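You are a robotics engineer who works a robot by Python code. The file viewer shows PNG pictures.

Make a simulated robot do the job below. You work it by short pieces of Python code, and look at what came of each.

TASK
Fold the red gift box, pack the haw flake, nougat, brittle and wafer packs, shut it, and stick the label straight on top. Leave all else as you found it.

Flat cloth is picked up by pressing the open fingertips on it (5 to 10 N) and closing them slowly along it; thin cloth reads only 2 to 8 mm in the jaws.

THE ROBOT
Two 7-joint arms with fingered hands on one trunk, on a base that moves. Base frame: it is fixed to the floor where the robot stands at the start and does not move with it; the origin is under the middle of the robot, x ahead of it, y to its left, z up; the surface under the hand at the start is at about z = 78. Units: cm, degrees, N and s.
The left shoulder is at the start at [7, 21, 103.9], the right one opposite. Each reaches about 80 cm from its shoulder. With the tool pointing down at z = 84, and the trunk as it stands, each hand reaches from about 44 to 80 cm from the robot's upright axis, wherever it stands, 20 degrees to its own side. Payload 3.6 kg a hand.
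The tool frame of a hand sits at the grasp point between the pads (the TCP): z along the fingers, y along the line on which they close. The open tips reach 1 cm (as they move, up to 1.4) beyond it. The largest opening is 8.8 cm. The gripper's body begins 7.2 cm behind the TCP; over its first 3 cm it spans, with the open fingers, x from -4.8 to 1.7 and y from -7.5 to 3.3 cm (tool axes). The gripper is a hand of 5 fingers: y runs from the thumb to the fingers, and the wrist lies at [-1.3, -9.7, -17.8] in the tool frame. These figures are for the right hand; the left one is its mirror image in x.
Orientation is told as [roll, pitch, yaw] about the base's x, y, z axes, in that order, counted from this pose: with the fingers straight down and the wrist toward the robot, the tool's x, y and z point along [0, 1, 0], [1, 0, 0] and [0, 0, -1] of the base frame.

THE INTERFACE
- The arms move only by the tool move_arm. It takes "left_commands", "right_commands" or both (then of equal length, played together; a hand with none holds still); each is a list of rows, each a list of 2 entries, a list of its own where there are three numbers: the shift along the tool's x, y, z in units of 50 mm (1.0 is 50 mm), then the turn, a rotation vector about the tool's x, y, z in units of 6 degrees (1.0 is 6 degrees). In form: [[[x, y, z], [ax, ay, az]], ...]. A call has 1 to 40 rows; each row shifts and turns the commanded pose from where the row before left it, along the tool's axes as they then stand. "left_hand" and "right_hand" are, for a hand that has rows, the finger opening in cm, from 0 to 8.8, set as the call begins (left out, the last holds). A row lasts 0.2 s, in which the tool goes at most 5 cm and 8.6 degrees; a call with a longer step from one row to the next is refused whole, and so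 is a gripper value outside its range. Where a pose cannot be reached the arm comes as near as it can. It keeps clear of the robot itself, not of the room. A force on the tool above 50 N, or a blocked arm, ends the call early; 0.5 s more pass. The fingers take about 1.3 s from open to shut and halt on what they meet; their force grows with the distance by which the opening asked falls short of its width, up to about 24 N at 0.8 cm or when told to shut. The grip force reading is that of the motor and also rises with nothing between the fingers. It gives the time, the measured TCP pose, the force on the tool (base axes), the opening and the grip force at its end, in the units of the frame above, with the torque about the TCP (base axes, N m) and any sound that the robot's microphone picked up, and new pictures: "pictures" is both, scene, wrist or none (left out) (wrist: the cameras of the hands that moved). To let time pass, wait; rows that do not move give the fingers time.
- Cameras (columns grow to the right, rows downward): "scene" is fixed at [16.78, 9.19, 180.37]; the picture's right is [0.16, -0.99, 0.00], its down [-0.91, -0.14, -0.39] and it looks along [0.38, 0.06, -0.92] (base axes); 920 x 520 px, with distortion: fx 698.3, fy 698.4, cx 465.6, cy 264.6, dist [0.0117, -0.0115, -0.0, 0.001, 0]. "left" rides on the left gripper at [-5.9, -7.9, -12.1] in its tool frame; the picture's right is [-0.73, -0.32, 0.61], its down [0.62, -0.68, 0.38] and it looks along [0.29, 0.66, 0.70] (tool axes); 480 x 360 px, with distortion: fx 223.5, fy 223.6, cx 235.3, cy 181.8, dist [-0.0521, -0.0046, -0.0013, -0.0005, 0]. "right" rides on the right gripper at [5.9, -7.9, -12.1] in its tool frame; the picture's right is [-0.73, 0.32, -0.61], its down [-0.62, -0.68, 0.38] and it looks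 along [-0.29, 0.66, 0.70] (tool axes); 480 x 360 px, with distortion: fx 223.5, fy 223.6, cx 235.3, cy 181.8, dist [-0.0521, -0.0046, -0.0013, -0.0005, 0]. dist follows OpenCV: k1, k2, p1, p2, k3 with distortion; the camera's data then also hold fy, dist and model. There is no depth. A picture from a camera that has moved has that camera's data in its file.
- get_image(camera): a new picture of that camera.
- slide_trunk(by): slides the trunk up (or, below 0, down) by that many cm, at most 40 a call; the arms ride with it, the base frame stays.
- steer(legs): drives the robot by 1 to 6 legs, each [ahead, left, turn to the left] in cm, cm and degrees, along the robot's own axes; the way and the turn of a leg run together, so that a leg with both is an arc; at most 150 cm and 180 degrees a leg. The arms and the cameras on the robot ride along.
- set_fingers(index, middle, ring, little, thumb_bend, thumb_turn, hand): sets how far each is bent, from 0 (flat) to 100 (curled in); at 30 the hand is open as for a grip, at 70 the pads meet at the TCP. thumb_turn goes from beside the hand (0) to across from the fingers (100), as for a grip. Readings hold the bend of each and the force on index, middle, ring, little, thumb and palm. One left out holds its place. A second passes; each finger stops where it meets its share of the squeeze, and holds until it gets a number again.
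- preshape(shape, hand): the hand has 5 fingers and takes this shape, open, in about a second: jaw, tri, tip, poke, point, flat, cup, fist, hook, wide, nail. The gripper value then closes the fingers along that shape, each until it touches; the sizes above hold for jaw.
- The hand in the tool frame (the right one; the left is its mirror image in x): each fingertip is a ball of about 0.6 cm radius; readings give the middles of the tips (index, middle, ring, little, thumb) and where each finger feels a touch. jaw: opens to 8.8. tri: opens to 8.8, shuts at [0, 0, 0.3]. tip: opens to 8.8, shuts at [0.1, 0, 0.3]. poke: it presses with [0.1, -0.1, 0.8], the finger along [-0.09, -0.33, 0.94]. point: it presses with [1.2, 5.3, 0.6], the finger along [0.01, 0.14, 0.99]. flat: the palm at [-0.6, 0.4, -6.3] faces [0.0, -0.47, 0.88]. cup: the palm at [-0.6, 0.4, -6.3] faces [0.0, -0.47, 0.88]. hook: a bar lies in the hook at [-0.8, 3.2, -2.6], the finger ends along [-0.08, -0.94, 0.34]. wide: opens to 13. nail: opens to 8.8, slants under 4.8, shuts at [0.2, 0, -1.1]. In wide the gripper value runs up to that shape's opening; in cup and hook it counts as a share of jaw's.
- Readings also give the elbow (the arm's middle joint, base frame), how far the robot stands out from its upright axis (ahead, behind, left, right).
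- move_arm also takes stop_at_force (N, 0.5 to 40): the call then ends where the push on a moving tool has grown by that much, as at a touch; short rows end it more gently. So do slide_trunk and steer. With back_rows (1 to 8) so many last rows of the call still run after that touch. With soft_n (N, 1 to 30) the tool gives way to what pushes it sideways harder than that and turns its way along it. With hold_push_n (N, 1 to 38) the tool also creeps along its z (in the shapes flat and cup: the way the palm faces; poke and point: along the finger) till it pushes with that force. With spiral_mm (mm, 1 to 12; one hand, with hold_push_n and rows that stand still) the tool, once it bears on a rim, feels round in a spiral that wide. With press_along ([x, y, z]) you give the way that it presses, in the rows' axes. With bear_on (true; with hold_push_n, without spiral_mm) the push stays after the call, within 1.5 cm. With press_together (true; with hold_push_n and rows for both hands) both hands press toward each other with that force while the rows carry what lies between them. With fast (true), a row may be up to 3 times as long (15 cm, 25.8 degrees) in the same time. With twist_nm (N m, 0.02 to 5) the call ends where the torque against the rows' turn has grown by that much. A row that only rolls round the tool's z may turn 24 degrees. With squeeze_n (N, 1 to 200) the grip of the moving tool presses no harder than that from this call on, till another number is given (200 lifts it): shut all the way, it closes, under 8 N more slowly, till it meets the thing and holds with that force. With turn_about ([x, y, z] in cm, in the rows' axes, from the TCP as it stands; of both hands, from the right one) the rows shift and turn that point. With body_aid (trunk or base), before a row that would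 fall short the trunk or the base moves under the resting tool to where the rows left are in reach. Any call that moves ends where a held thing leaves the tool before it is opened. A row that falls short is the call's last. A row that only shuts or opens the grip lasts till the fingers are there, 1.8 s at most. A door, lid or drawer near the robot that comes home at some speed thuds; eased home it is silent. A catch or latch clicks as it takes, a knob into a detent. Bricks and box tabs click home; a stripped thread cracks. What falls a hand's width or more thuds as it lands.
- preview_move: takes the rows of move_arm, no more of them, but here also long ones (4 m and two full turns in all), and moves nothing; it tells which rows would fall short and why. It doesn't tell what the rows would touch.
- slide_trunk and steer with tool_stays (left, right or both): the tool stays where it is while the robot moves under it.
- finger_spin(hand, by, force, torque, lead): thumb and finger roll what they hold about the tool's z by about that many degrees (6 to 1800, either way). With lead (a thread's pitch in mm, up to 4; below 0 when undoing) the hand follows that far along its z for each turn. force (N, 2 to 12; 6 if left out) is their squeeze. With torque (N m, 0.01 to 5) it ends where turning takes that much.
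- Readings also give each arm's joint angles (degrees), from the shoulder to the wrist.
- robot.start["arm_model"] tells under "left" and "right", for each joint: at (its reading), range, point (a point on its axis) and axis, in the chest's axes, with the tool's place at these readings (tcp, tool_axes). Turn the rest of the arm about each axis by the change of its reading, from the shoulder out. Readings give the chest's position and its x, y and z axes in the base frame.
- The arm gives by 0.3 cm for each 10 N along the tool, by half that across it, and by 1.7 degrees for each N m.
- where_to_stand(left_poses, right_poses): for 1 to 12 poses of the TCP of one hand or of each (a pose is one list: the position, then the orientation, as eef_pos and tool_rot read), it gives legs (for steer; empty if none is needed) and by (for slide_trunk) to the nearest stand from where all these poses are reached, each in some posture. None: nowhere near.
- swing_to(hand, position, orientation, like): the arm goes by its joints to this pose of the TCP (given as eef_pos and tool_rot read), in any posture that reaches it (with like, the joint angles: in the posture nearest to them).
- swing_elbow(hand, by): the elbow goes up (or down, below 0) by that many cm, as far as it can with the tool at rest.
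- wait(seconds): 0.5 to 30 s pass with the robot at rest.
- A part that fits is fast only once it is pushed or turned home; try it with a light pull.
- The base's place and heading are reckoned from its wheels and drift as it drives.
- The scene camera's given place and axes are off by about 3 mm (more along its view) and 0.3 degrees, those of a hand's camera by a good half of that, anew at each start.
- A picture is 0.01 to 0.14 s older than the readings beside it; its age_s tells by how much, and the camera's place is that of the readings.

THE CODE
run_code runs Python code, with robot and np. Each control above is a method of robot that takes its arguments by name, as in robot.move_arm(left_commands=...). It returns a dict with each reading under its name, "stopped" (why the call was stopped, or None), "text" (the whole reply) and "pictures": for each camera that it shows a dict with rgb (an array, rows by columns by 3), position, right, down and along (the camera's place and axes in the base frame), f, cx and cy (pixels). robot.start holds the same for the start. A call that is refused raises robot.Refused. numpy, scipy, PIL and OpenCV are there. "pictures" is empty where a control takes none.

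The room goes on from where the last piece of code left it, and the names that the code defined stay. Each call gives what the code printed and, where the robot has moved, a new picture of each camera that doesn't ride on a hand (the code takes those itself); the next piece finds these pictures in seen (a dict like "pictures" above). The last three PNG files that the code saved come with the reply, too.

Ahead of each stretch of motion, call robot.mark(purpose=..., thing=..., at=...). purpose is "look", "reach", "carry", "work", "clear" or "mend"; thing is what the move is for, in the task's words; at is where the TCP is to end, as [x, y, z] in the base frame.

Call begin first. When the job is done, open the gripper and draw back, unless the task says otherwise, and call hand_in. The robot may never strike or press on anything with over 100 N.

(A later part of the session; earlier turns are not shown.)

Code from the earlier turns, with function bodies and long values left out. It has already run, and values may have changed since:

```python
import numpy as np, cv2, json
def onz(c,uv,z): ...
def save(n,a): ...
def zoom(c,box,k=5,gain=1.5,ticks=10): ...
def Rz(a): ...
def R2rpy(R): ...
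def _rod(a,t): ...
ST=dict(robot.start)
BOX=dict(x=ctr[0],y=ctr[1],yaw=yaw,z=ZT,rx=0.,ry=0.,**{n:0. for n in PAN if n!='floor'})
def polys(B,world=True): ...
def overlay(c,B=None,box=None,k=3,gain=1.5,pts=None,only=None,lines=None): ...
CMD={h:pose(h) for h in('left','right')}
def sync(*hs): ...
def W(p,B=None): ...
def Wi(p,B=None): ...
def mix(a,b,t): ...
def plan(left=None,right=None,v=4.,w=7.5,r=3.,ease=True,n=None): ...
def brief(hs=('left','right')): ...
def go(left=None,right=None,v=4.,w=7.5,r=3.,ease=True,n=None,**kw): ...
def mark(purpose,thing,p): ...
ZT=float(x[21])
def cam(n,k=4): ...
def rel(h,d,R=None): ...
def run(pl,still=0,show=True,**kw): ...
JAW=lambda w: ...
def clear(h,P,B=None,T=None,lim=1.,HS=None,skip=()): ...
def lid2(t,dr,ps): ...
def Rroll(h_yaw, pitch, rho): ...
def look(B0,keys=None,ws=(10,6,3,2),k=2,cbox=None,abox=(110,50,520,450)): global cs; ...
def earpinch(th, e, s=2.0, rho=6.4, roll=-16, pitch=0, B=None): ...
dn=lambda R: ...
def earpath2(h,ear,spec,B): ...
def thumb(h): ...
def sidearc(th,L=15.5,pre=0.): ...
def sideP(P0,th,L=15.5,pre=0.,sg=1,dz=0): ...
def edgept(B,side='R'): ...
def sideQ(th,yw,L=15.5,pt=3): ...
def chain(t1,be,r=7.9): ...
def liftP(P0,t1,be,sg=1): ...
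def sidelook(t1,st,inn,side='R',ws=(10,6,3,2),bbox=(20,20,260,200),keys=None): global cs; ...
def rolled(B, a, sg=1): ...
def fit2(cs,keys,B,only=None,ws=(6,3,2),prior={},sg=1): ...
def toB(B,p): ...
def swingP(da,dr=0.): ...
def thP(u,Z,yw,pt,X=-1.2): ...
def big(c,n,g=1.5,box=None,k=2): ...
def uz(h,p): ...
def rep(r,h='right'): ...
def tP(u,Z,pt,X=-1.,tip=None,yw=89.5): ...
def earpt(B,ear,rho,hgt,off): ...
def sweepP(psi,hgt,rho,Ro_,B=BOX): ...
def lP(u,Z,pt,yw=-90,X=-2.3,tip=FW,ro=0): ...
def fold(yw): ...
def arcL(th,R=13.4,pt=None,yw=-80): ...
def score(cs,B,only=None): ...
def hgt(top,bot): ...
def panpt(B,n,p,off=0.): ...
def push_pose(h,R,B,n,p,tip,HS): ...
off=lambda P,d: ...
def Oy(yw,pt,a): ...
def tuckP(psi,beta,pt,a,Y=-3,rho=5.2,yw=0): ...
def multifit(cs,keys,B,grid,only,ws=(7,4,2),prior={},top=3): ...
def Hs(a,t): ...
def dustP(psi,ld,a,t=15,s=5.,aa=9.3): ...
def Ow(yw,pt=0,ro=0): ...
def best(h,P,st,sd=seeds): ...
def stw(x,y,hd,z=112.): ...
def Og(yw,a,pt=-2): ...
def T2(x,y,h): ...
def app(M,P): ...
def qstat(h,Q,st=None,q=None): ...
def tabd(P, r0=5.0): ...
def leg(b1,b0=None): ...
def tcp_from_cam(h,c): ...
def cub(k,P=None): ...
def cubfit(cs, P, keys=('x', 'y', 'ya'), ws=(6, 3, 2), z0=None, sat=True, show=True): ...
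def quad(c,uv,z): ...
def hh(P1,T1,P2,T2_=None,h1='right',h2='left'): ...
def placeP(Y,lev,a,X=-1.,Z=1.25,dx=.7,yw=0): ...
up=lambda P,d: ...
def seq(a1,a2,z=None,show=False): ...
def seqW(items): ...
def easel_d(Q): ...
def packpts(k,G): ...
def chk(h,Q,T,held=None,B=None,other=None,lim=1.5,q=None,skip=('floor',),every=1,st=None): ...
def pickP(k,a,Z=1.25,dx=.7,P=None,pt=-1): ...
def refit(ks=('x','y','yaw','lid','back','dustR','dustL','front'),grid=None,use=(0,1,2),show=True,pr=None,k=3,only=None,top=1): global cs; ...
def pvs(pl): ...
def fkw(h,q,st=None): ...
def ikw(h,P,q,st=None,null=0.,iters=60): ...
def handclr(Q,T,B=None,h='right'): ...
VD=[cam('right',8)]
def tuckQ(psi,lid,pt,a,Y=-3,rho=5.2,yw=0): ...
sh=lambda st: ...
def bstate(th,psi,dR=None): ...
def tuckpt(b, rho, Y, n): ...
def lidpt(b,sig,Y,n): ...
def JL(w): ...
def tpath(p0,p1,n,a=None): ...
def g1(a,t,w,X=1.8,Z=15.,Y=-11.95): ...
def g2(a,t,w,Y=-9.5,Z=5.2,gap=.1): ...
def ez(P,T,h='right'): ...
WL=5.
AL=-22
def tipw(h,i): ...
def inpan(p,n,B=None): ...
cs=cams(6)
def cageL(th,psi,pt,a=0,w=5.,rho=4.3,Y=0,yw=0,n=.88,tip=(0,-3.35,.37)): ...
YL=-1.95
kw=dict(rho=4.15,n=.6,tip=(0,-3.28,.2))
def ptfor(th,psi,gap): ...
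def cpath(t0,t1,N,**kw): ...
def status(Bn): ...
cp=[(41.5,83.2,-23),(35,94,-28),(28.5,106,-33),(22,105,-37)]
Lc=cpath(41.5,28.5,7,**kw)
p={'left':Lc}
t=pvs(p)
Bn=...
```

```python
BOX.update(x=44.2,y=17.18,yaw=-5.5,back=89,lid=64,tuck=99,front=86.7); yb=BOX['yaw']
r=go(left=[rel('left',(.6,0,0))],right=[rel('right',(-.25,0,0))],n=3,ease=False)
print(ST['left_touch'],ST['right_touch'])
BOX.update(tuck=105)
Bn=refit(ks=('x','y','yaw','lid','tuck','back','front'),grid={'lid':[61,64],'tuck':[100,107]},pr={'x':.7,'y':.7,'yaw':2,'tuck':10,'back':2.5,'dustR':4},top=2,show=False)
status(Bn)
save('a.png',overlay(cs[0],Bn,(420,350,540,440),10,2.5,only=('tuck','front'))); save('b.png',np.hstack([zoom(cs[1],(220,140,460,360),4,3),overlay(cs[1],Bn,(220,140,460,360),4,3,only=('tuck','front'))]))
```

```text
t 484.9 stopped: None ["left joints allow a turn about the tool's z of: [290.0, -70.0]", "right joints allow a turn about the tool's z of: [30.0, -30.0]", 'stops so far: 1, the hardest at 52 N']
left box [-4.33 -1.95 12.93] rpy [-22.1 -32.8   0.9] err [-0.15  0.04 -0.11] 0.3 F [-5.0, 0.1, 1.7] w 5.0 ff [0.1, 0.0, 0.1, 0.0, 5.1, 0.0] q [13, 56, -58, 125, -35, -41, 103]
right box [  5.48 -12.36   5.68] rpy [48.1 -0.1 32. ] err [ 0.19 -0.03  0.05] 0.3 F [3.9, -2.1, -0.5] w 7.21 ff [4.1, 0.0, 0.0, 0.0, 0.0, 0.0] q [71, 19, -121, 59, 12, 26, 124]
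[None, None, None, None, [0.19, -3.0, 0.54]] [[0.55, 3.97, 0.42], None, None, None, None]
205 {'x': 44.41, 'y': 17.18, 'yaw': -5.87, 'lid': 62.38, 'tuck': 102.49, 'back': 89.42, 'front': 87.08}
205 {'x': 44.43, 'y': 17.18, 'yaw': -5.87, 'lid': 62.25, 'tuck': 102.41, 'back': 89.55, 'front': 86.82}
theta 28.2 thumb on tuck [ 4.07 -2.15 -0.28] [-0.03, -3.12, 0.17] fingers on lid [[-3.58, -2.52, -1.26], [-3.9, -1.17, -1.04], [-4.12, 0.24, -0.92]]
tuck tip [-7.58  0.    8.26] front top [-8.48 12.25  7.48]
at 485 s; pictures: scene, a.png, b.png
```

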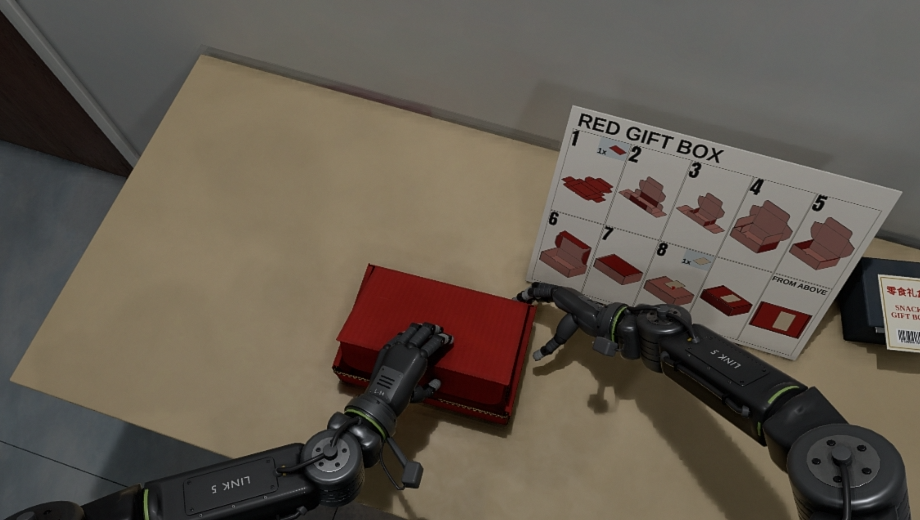

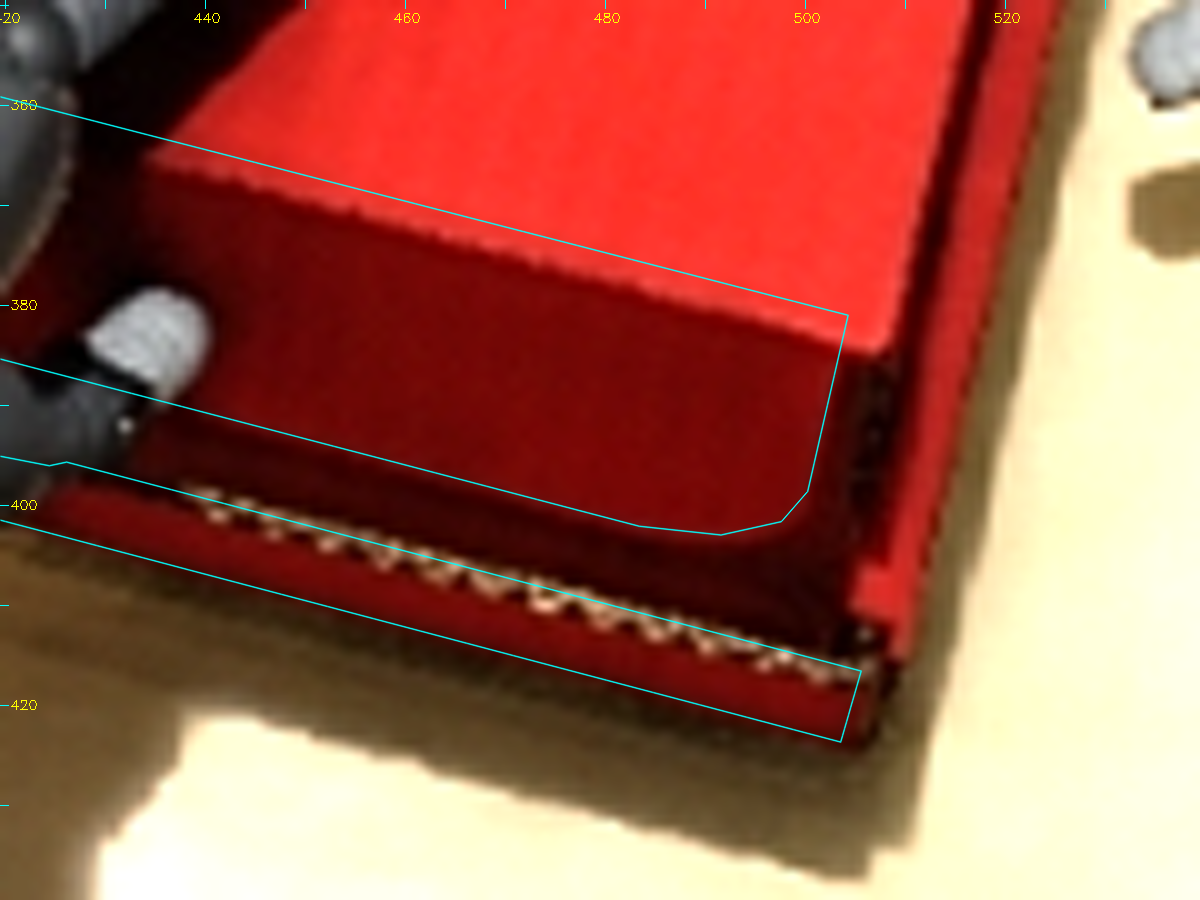

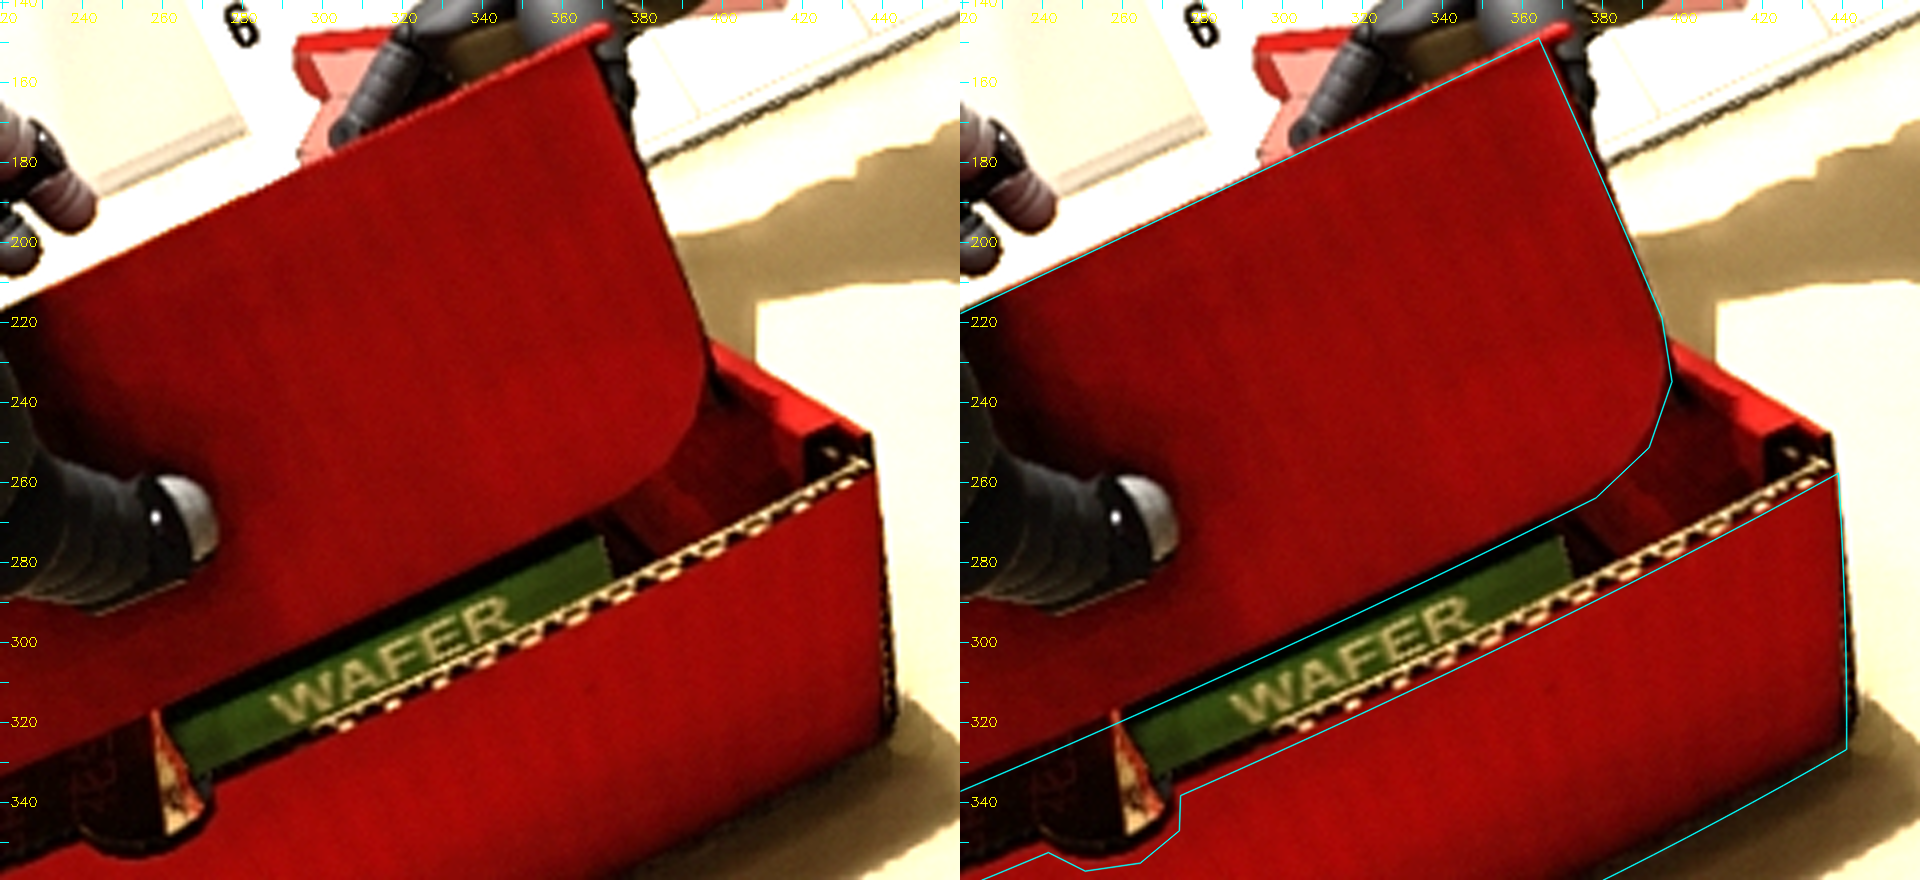

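```python
BOX.update(x=44.35,y=17.18,yaw=-5.8,back=89.5,lid=62.3,tuck=104,front=87); yb=BOX['yaw']
print(Wi(tipw('left',4)).round(2),[Wi(tipw('left',i)).round(2).tolist() for i in range(3)])
L1=rel('left',(-.15,0,-2.0)); L2=rel('left',(-2.9,0,-2.25)); 
p=plan(left=[L1],n=5); sv=CMD['left']; CMD['left']=L1; p['left']+=plan(left=[L2],n=5)['left']; CMD['left']=sv
t=pvs(p); print(t); assert t.startswith('every')
mark('work','tuck flap of the gift box',L2[0])
try: r=run(p)
except RuntimeError as e: print('ERR',e)
brief(('right',)); print(ST['left_touch'],ST['right_touch'])
BOX.update(bstate(17,96,88))
Bn=refit(ks=('x','y','yaw','lid','tuck','back','front'),grid={'lid':[70,74],'tuck':[94,100]},pr={'x':.7,'y':.7,'yaw':2,'tuck':10,'back':2.5,'dustR':4},top=2)
status(Bn)
```

```text
[-7.01 -2.14 11.11] [[-1.77, -2.51, 14.42], [-1.59, -1.16, 14.08], [-1.45, 0.24, 13.87]]
every row is in reach
t 487.4 stopped: None ["left joints allow a turn about the tool's z of: [40.0, -80.0]", 'stops so far: 1, the hardest at 52 N']
left box [-7.1  -1.98 10.97] rpy [-22.  -33.3   1.1] err [0.13 0.03 0.18] 0.3 F [2.5, -0.6, 3.0] w 5.1 ff [0.0, 1.2, 2.5, 0.1, 0.1, 0.0] q [7, 56, -59, 124, -45, -41, 108]
right box [  5.36 -12.32   5.79] rpy [48.1 -0.1 32.6] err [ 0.16 -0.    0.16] 0.1 F [-0.4, 0.1, -0.4] w 7.34 ff [0.1, 0.0, 0.0, 0.0, 0.1, 0.1] q [71, 19, -121, 59, 12, 26, 124]
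[None, [1.04, 2.89, 0.68], [2.45, 2.94, 0.21], None, None] [[0.55, 3.97, 0.42], None, None, None, None]
204 {'x': 43.16, 'y': 17.16, 'yaw': -8.74, 'lid': 71.79, 'tuck': 94.96, 'back': 89.03, 'front': 85.94}
204 {'x': 43.16, 'y': 17.15, 'yaw': -8.71, 'lid': 71.56, 'tuck': 95.8, 'back': 89.11, 'front': 85.97}
theta 19.2 thumb on tuck [ 3.96 -2.46 -0.68] [-0.04, -3.14, 0.3] fingers on lid [[-3.32, -2.53, -0.87], [-3.55, -1.17, -0.59], [-3.8, 0.3, -0.51]]
tuck tip [-8.35  0.    5.96] front top [-8.62 12.25  7.47]
at 488 s; pictures: scene, a.png, b.png
```

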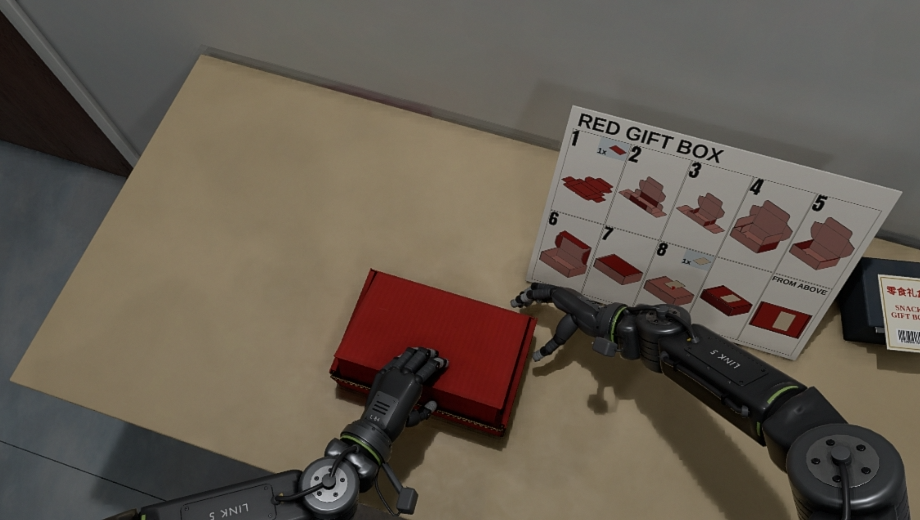

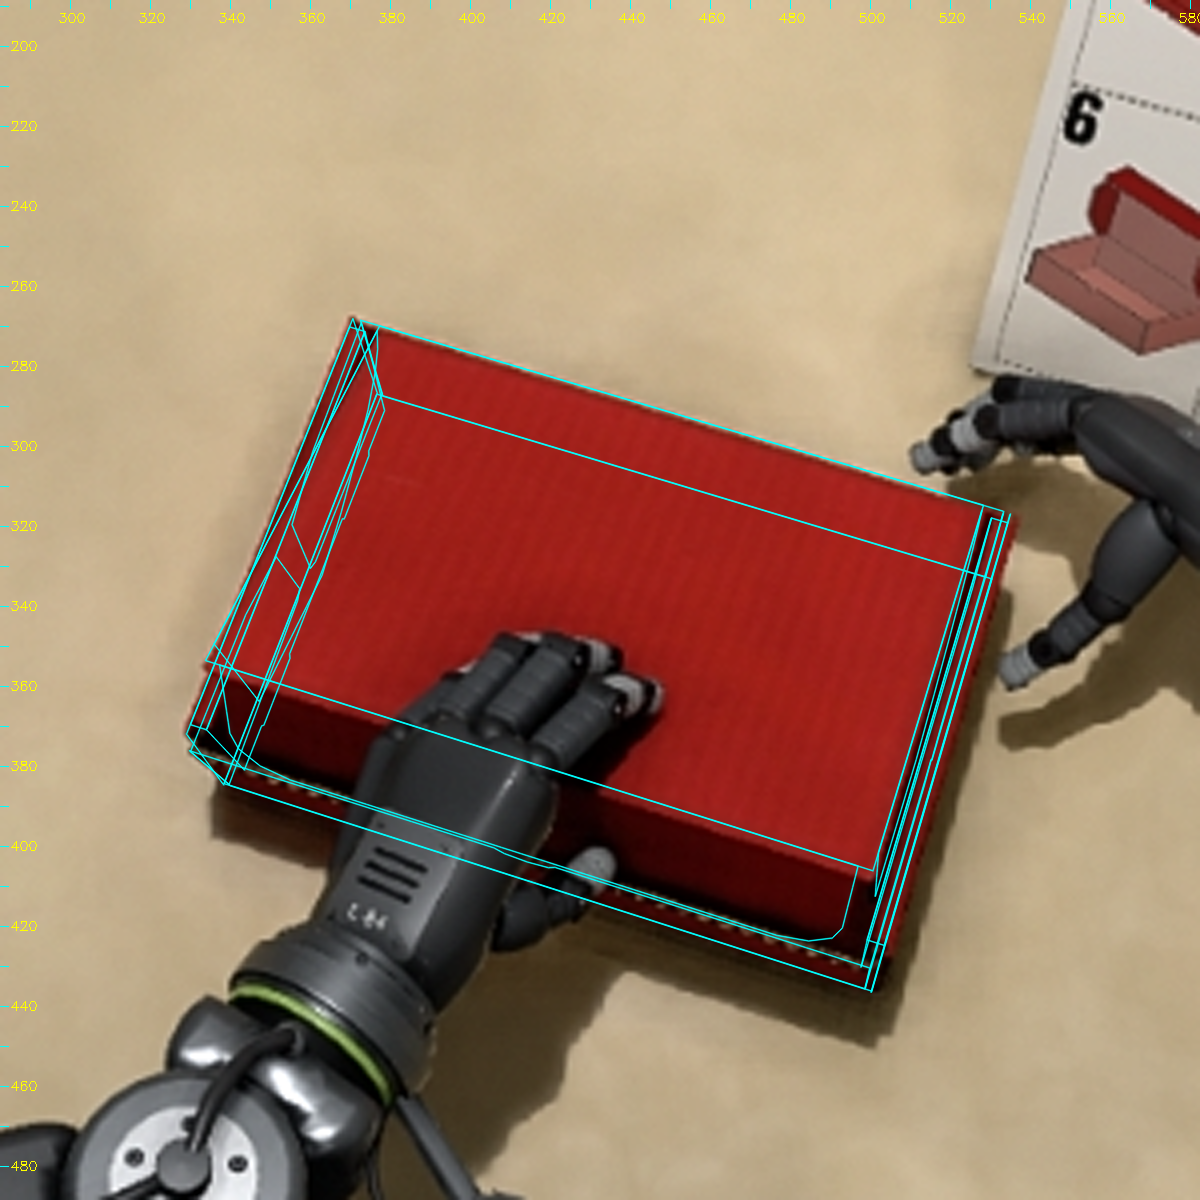

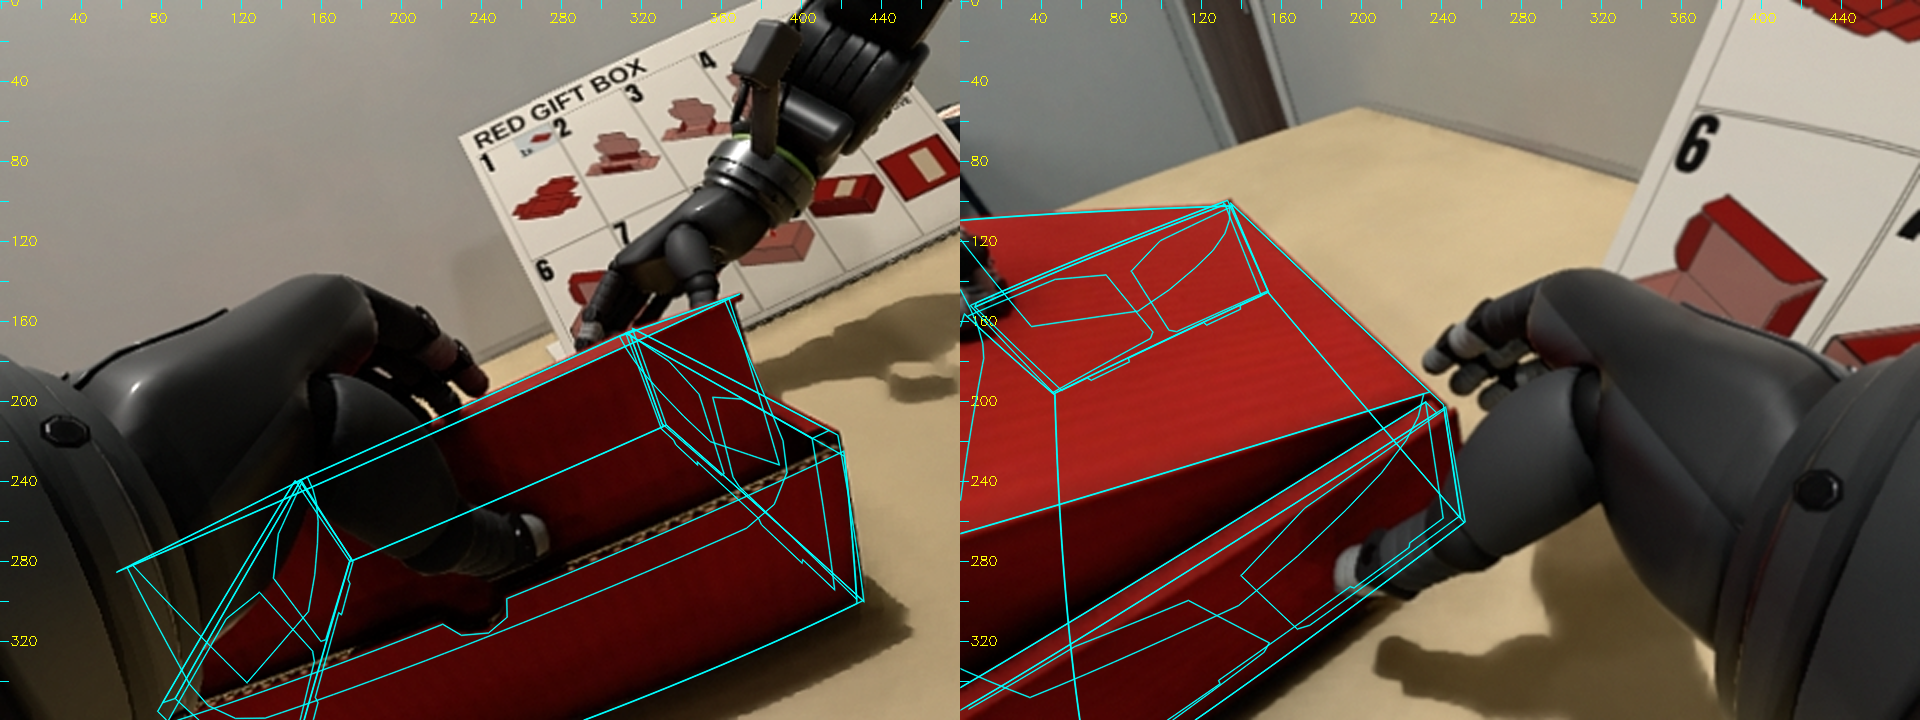

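```python
BOX.update({k:Bn[k] for k in('x','y','yaw','lid','tuck','back','front')}); yb=BOX['yaw']
L0=CMD['left']; f0=L0[0]+L0[1]@JL(5.)[1]; W2=7.2
Rb_=Rz(yb); R1=_rod(Rb_[:,1],np.radians(17))@L0[1]
if Wi(W((0,0,0))+R1[:,2])[0]>Wi(W((0,0,0))+L0[1][:,2])[0]: R1=_rod(Rb_[:,1],np.radians(-17))@L0[1]
print(R2rpy(Rb_.T@R1).round(1))
hinge=W((8.23,0,7.5)); arc=lambda d:hinge+_rod(Rb_[:,1],np.radians(-d))@(f0-hinge)
print(Wi(f0).round(2),Wi(arc(19)).round(2))
Qs=[]
for k,(t,w_) in enumerate(((.2,5.6),(.55,6.8),(.85,W2),(1,W2))):
    R=mix(L0,(L0[0],R1),t)[1]; Qs.append((arc(.3*k)-R@JL(w_)[1],R))
Qs+=[(arc(d)-R1@JL(W2)[1],R1) for d in np.linspace(1,15,7)[1:]]
for P,th in zip(Qs[2::2],(18.5,16,11,6.5)): print(Wi(P[0]).round(1),clear('left',P,bstate(th,92,88),JAW(W2),.8))
p={'left':Qs}; t=pvs(p); print(t); assert t.startswith('every')
mark('work','lid of the gift box',arc(20)-R1@JL(W2)[1])
try:
    r=run(p,left_hand=W2)
    r=run({'left':[(arc(d)-R1@JL(W2)[1],R1) for d in np.linspace(15,24,7)[1:]]},stop_at_force=7)
except RuntimeError as e: print('ERR',e)
print(ST['left_touch'],[Wi(tipw('left',i)).round(2).tolist() for i in range(5)])
BOX.update(bstate(0,88,88))
Bn=refit(ks=('x','y','yaw','lid','back','front'),grid={'lid':[88,91]},pr={'x':.7,'y':.7,'yaw':2,'back':2.5},top=1,show=False)
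save('a.png',zoom(cs[0],(300,230,580,480),4,1.6)); save('b.png',np.hstack([zoom(cs[1],(0,0,480,360),2,2),zoom(cs[2],(0,0,480,360),2,1.8)]))
```

```text
[-20.8 -16.    3.4]
[-3.05 -1.27 11.96] [-3.89 -1.27  8.05]
[-7.2 -2.3 11.1] [(-0.39, 'ring', 'lid'), (-0.19, 'middle', 'lid'), (0.17, 'little', 'lid'), (0.23, 'index', 'lid')]
[-7.4 -2.3 10.7] [(-0.45, 'ring', 'lid'), (-0.24, 'middle', 'lid'), (0.16, 'little', 'lid'), (0.2, 'index', 'lid')]
[-7.7 -2.3  9.8] [(-0.38, 'ring', 'lid'), (-0.17, 'middle', 'lid'), (0.27, 'little', 'lid'), (0.29, 'index', 'lid')]
[-7.9 -2.3  8.8] [(-0.42, 'ring', 'lid'), (-0.21, 'middle', 'lid'), (0.26, 'index', 'lid'), (0.27, 'little', 'lid')]
every row is in reach
t 490.2 stopped: None ["left joints allow a turn about the tool's z of: [310.0, -40.0]", 'stops so far: 1, the hardest at 52 N']
left box [-7.94 -2.31  8.46] rpy [-20.7 -16.4   3.6] err [ 0.03 -0.07  0.15] 0.4 F [0.8, 0.6, 2.9] w 7.32 ff [0.0, 0.1, 2.6, 0.0, 0.0, 0.0] q [16, 58, -65, 127, -17, -46, 96]
t 492.0 stopped: stopped in row 6 (left hand): the force on the tool changed by as much as was asked; the commanded pose now lies on the row's line, as far along as the tool got ["left joints allow a turn about the tool's z of: [310.0, -40.0]", 'stops so far: 1, the hardest at 52 N', "stopped in row 6 (left hand): the force on the tool changed by as much as was asked; the commanded pose now lies on the row's line, as far along as the tool got"]
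left box [-7.91 -2.23  7.47] rpy [-20.5 -16.8   3.4] err [0.13 0.   1.06] 0.8 F [0.7, -0.9, 3.2] w 7.37 ff [0.0, 0.0, 3.3, 0.1, 0.1, 0.0] q [14, 57, -64, 126, -19, -45, 96]
[None, None, [2.6, 4.44, 0.54], None, None] [[-3.9, -2.7, 8.5], [-3.76, -1.25, 8.16], [-3.76, 0.17, 7.9], [-4.14, 1.81, 8.69], [-11.91, -2.6, 5.97]]
239 {'x': 43.21, 'y': 17.05, 'yaw': -8.82, 'lid': 88.11, 'back': 89.63, 'front': 85.4}
at 492 s; pictures: scene, a.png, b.png
```

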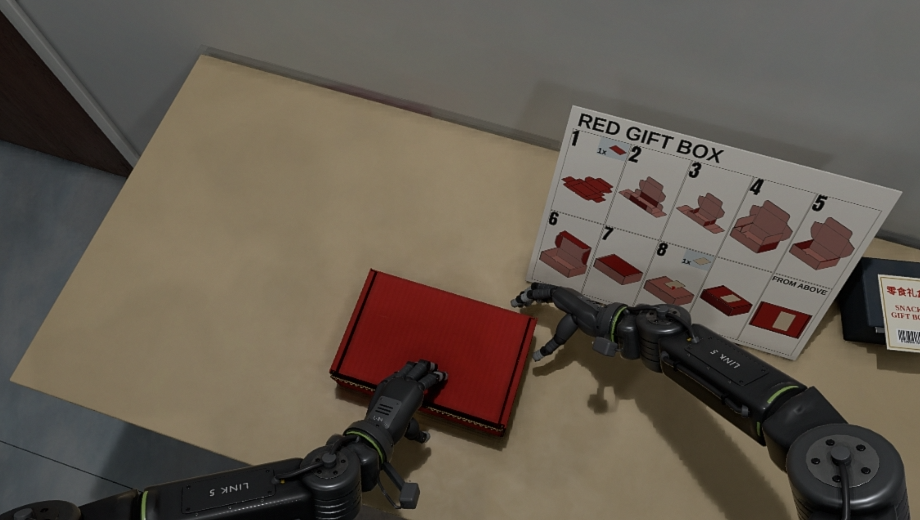

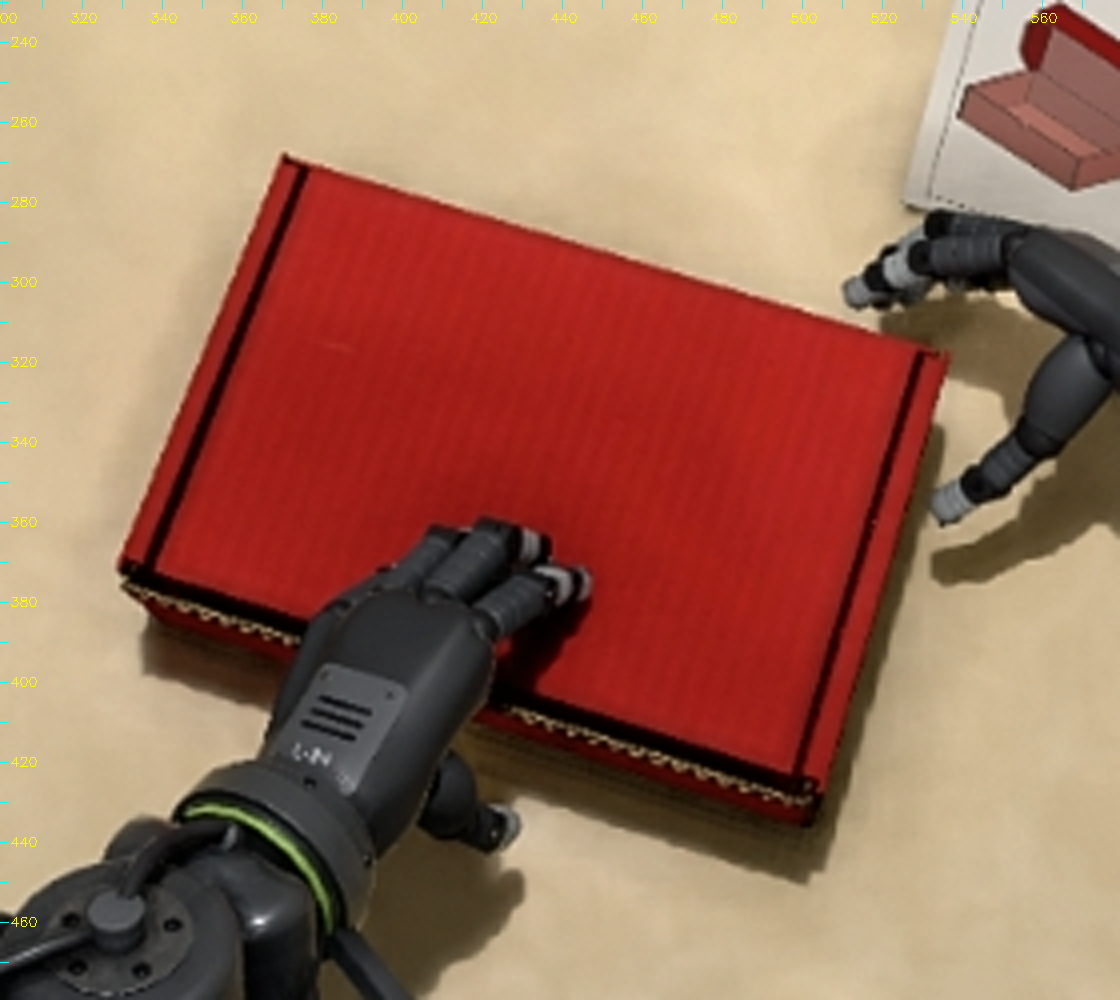

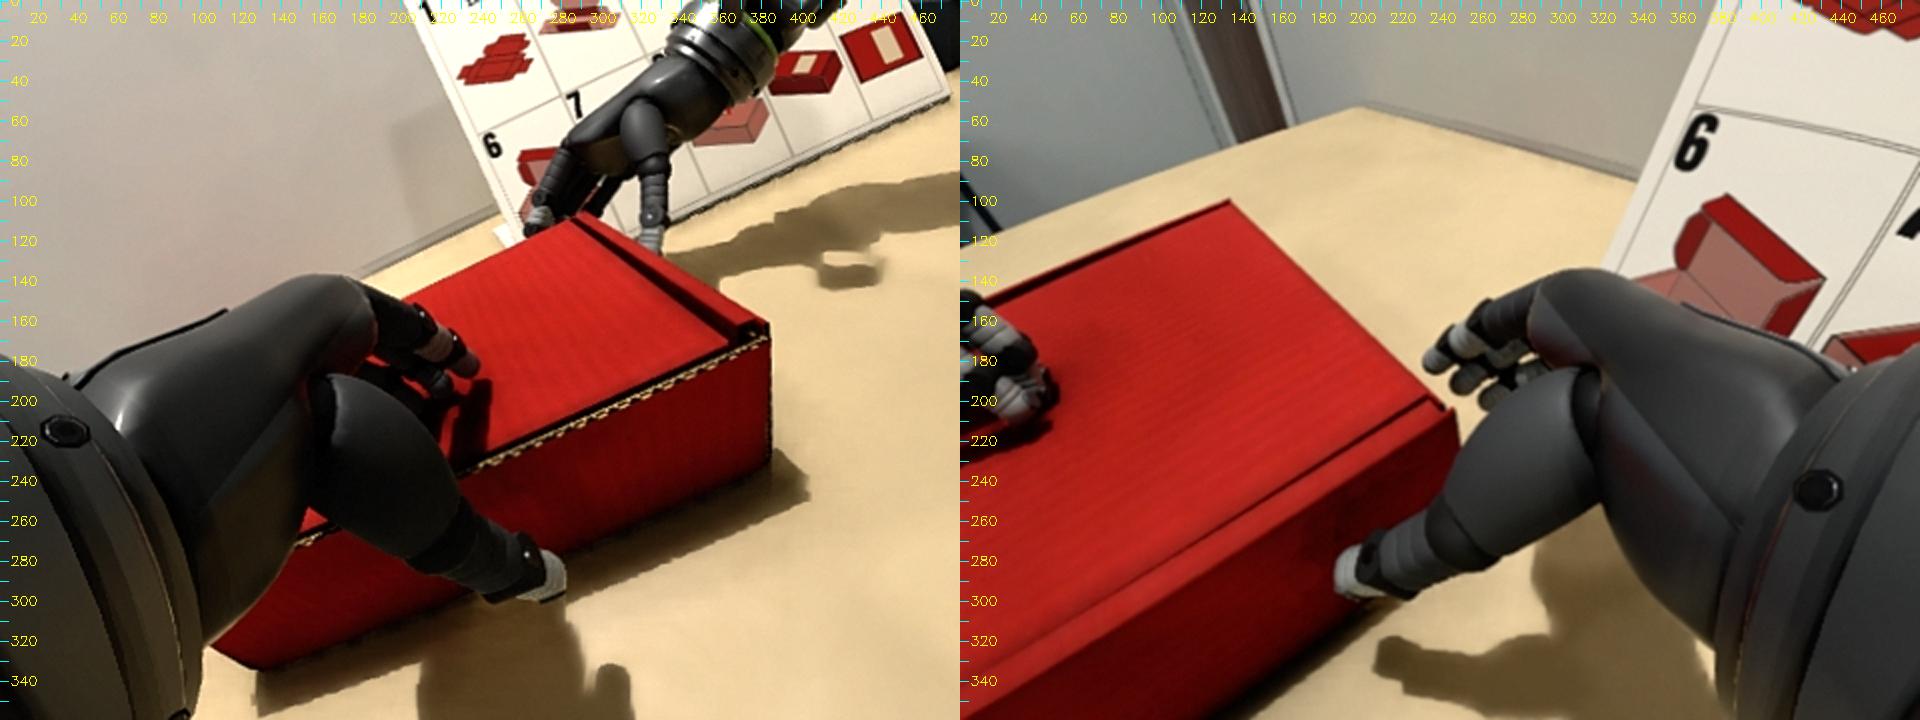

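```python
sync('left'); cS=cam('scene',12)
save('a.png',zoom(cS,(820,240,920,380),9,1.6)); save('b.png',zoom(VD[0],(290,260,400,360),10,1.1)); save('c.png',zoom(cS,(640,250,830,370),8,1.3))
```

```text
at 492 s; pictures: a.png, b.png, c.png
```

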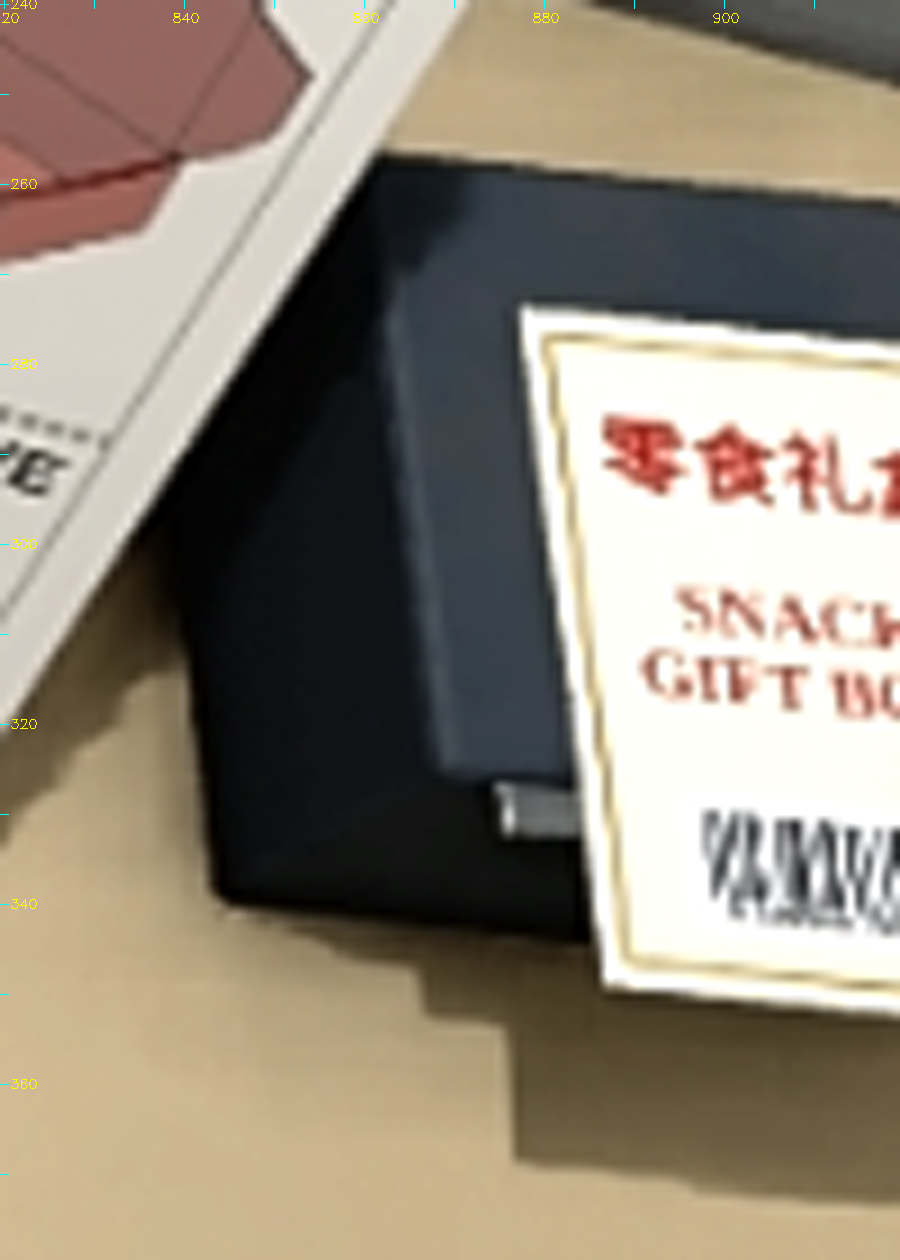

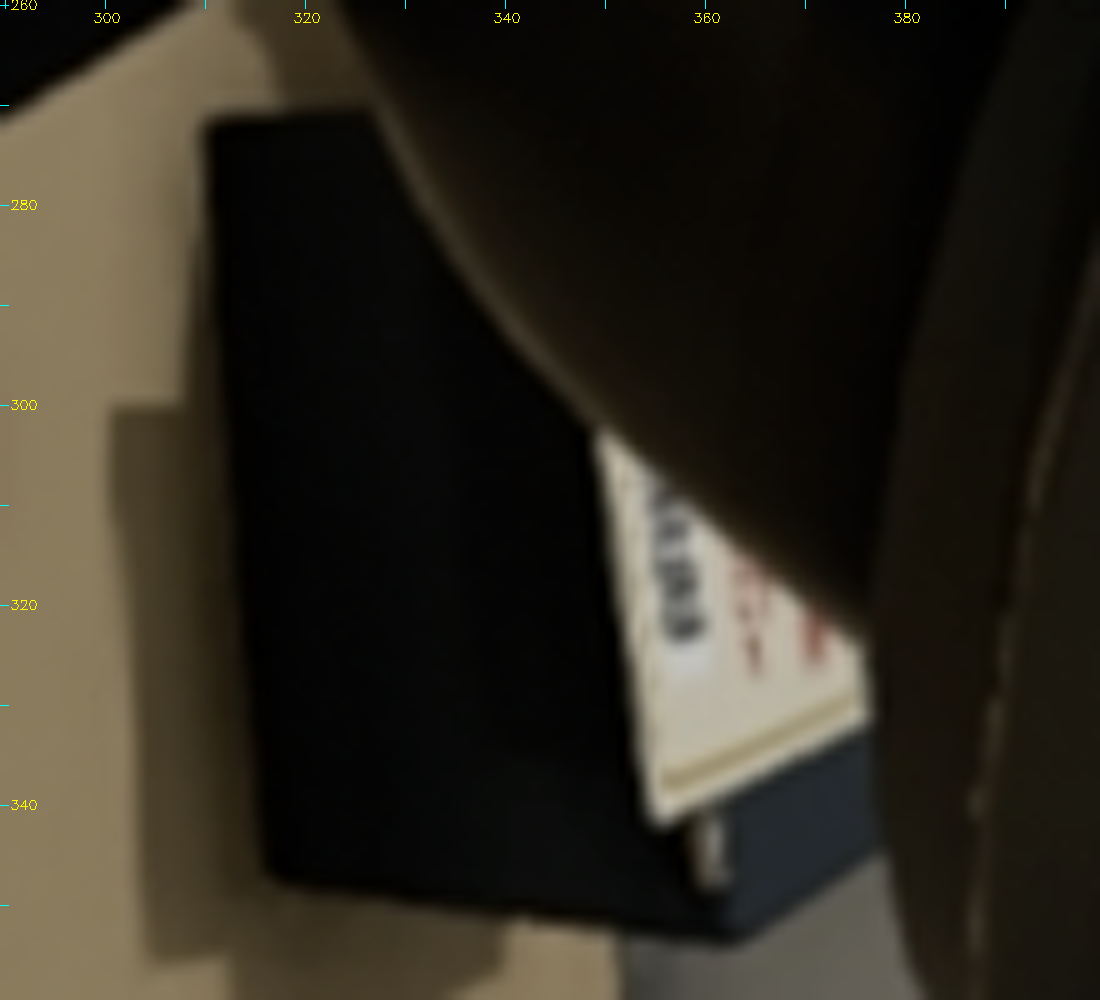

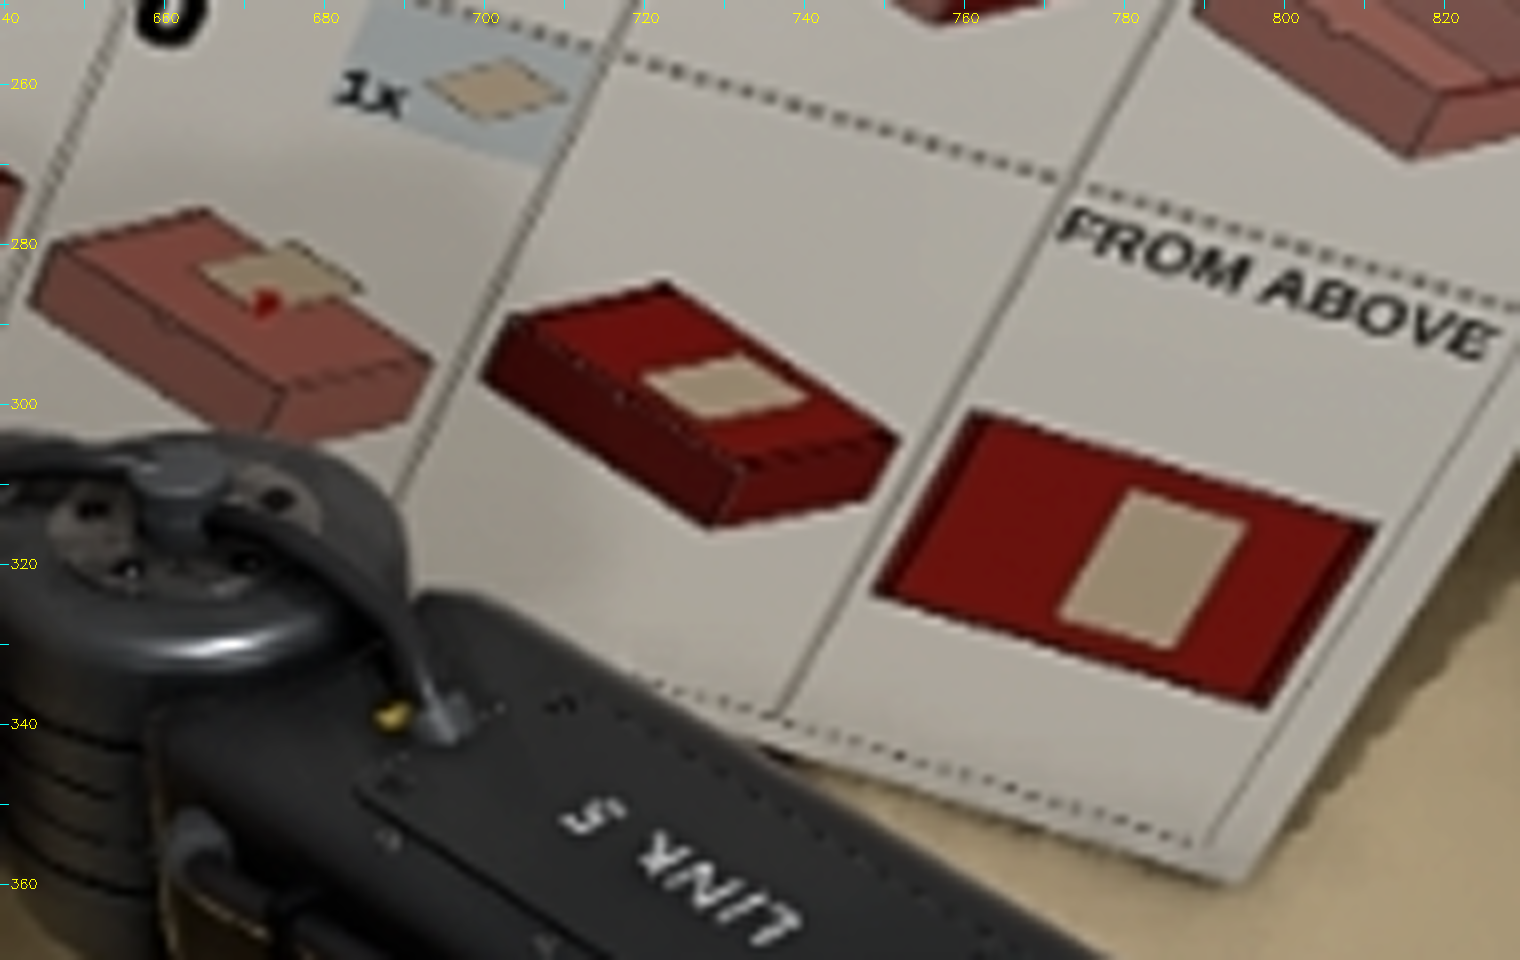

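```python
src=np.float32([(760.6,300.6),(812,315),(797.9,338.5),(748.3,323.8)]); Hh=cv2.getPerspectiveTransform(src,np.float32([(-12.6,-8.15),(12.6,-8.15),(12.6,8.15),(-12.6,8.15)]))
print(cv2.perspectiveTransform(np.float32([[(780.5,310.3),(795.6,314.8),(786.2,331),(771.4,326.5)]]),Hh).round(2))
S=np.array([[30,0,450],[0,30,320],[0,0,1.]]); save('a.png',np.clip(cv2.warpPerspective(cS['rgb'],S@Hh,(900,640),flags=cv2.INTER_CUBIC)*1.5,0,255).astype(np.uint8))
print('base FL scene',onz(cS,np.array([(843.6,340.)]),ZT),'hand',onz(VD[0],np.array([(310,271.5),(316.5,347.5)]),ZT))
for Z in(6,7,8,9,10,11):
    a=onz(cS,np.array([(886.6,349.2),(877.3,273.6),(919,352.3),(868.5,325.5)]),ZT+Z); b=onz(VD[0],np.array([(354.8,342.6),(349,302.5),(376,331.5),(362.5,353.8)]),ZT+Z)
    print(Z,'scene FL,BL,front,topFL',a[:,:2].round(2).tolist(),'| hand FR,front,right,topFR',b[:,:2].round(2).tolist())
```

```text
[[[-1.68 -5.72]
  [ 5.79 -5.58]
  [ 5.79  5.7 ]
  [-1.69  5.61]]]
base FL scene [[ 55.53620183 -43.37497631  78.20324085]] hand [[ 56.0662314  -43.60908117  78.20324085]
 [ 56.51539492 -55.42331318  78.20324085]]
6 scene FL,BL,front,topFL [[52.79, -46.26], [64.43, -45.8], [53.03, -50.74], [55.99, -43.98]] | hand FR,front,right,topFR [[57.02, -54.12], [56.57, -48.54], [70.3, -53.5], [60.15, -55.98]]
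7 scene FL,BL,front,topFL [[52.41, -45.69], [63.93, -45.24], [52.65, -50.12], [55.58, -43.43]] | hand FR,front,right,topFR [[53.9, -53.73], [53.49, -48.57], [66.18, -53.16], [56.8, -55.45]]
8 scene FL,BL,front,topFL [[52.03, -45.13], [63.43, -44.68], [52.27, -49.51], [55.17, -42.89]] | hand FR,front,right,topFR [[50.79, -53.34], [50.41, -48.6], [62.07, -52.81], [53.45, -54.92]]
9 scene FL,BL,front,topFL [[51.65, -44.56], [62.93, -44.11], [51.89, -48.9], [54.76, -42.35]] | hand FR,front,right,topFR [[47.67, -52.95], [47.33, -48.63], [57.95, -52.47], [50.09, -54.39]]
10 scene FL,BL,front,topFL [[51.28, -43.99], [62.43, -43.55], [51.5, -48.28], [54.35, -41.8]] | hand FR,front,right,topFR [[44.55, -52.56], [44.24, -48.66], [53.84, -52.13], [46.74, -53.86]]
11 scene FL,BL,front,topFL [[50.9, -43.42], [61.94, -42.99], [51.12, -47.67], [53.94, -41.26]] | hand FR,front,right,topFR [[41.44, -52.17], [41.16, -48.69], [49.72, -51.78], [43.39, -53.33]]
at 492 s; pictures: a.png
```

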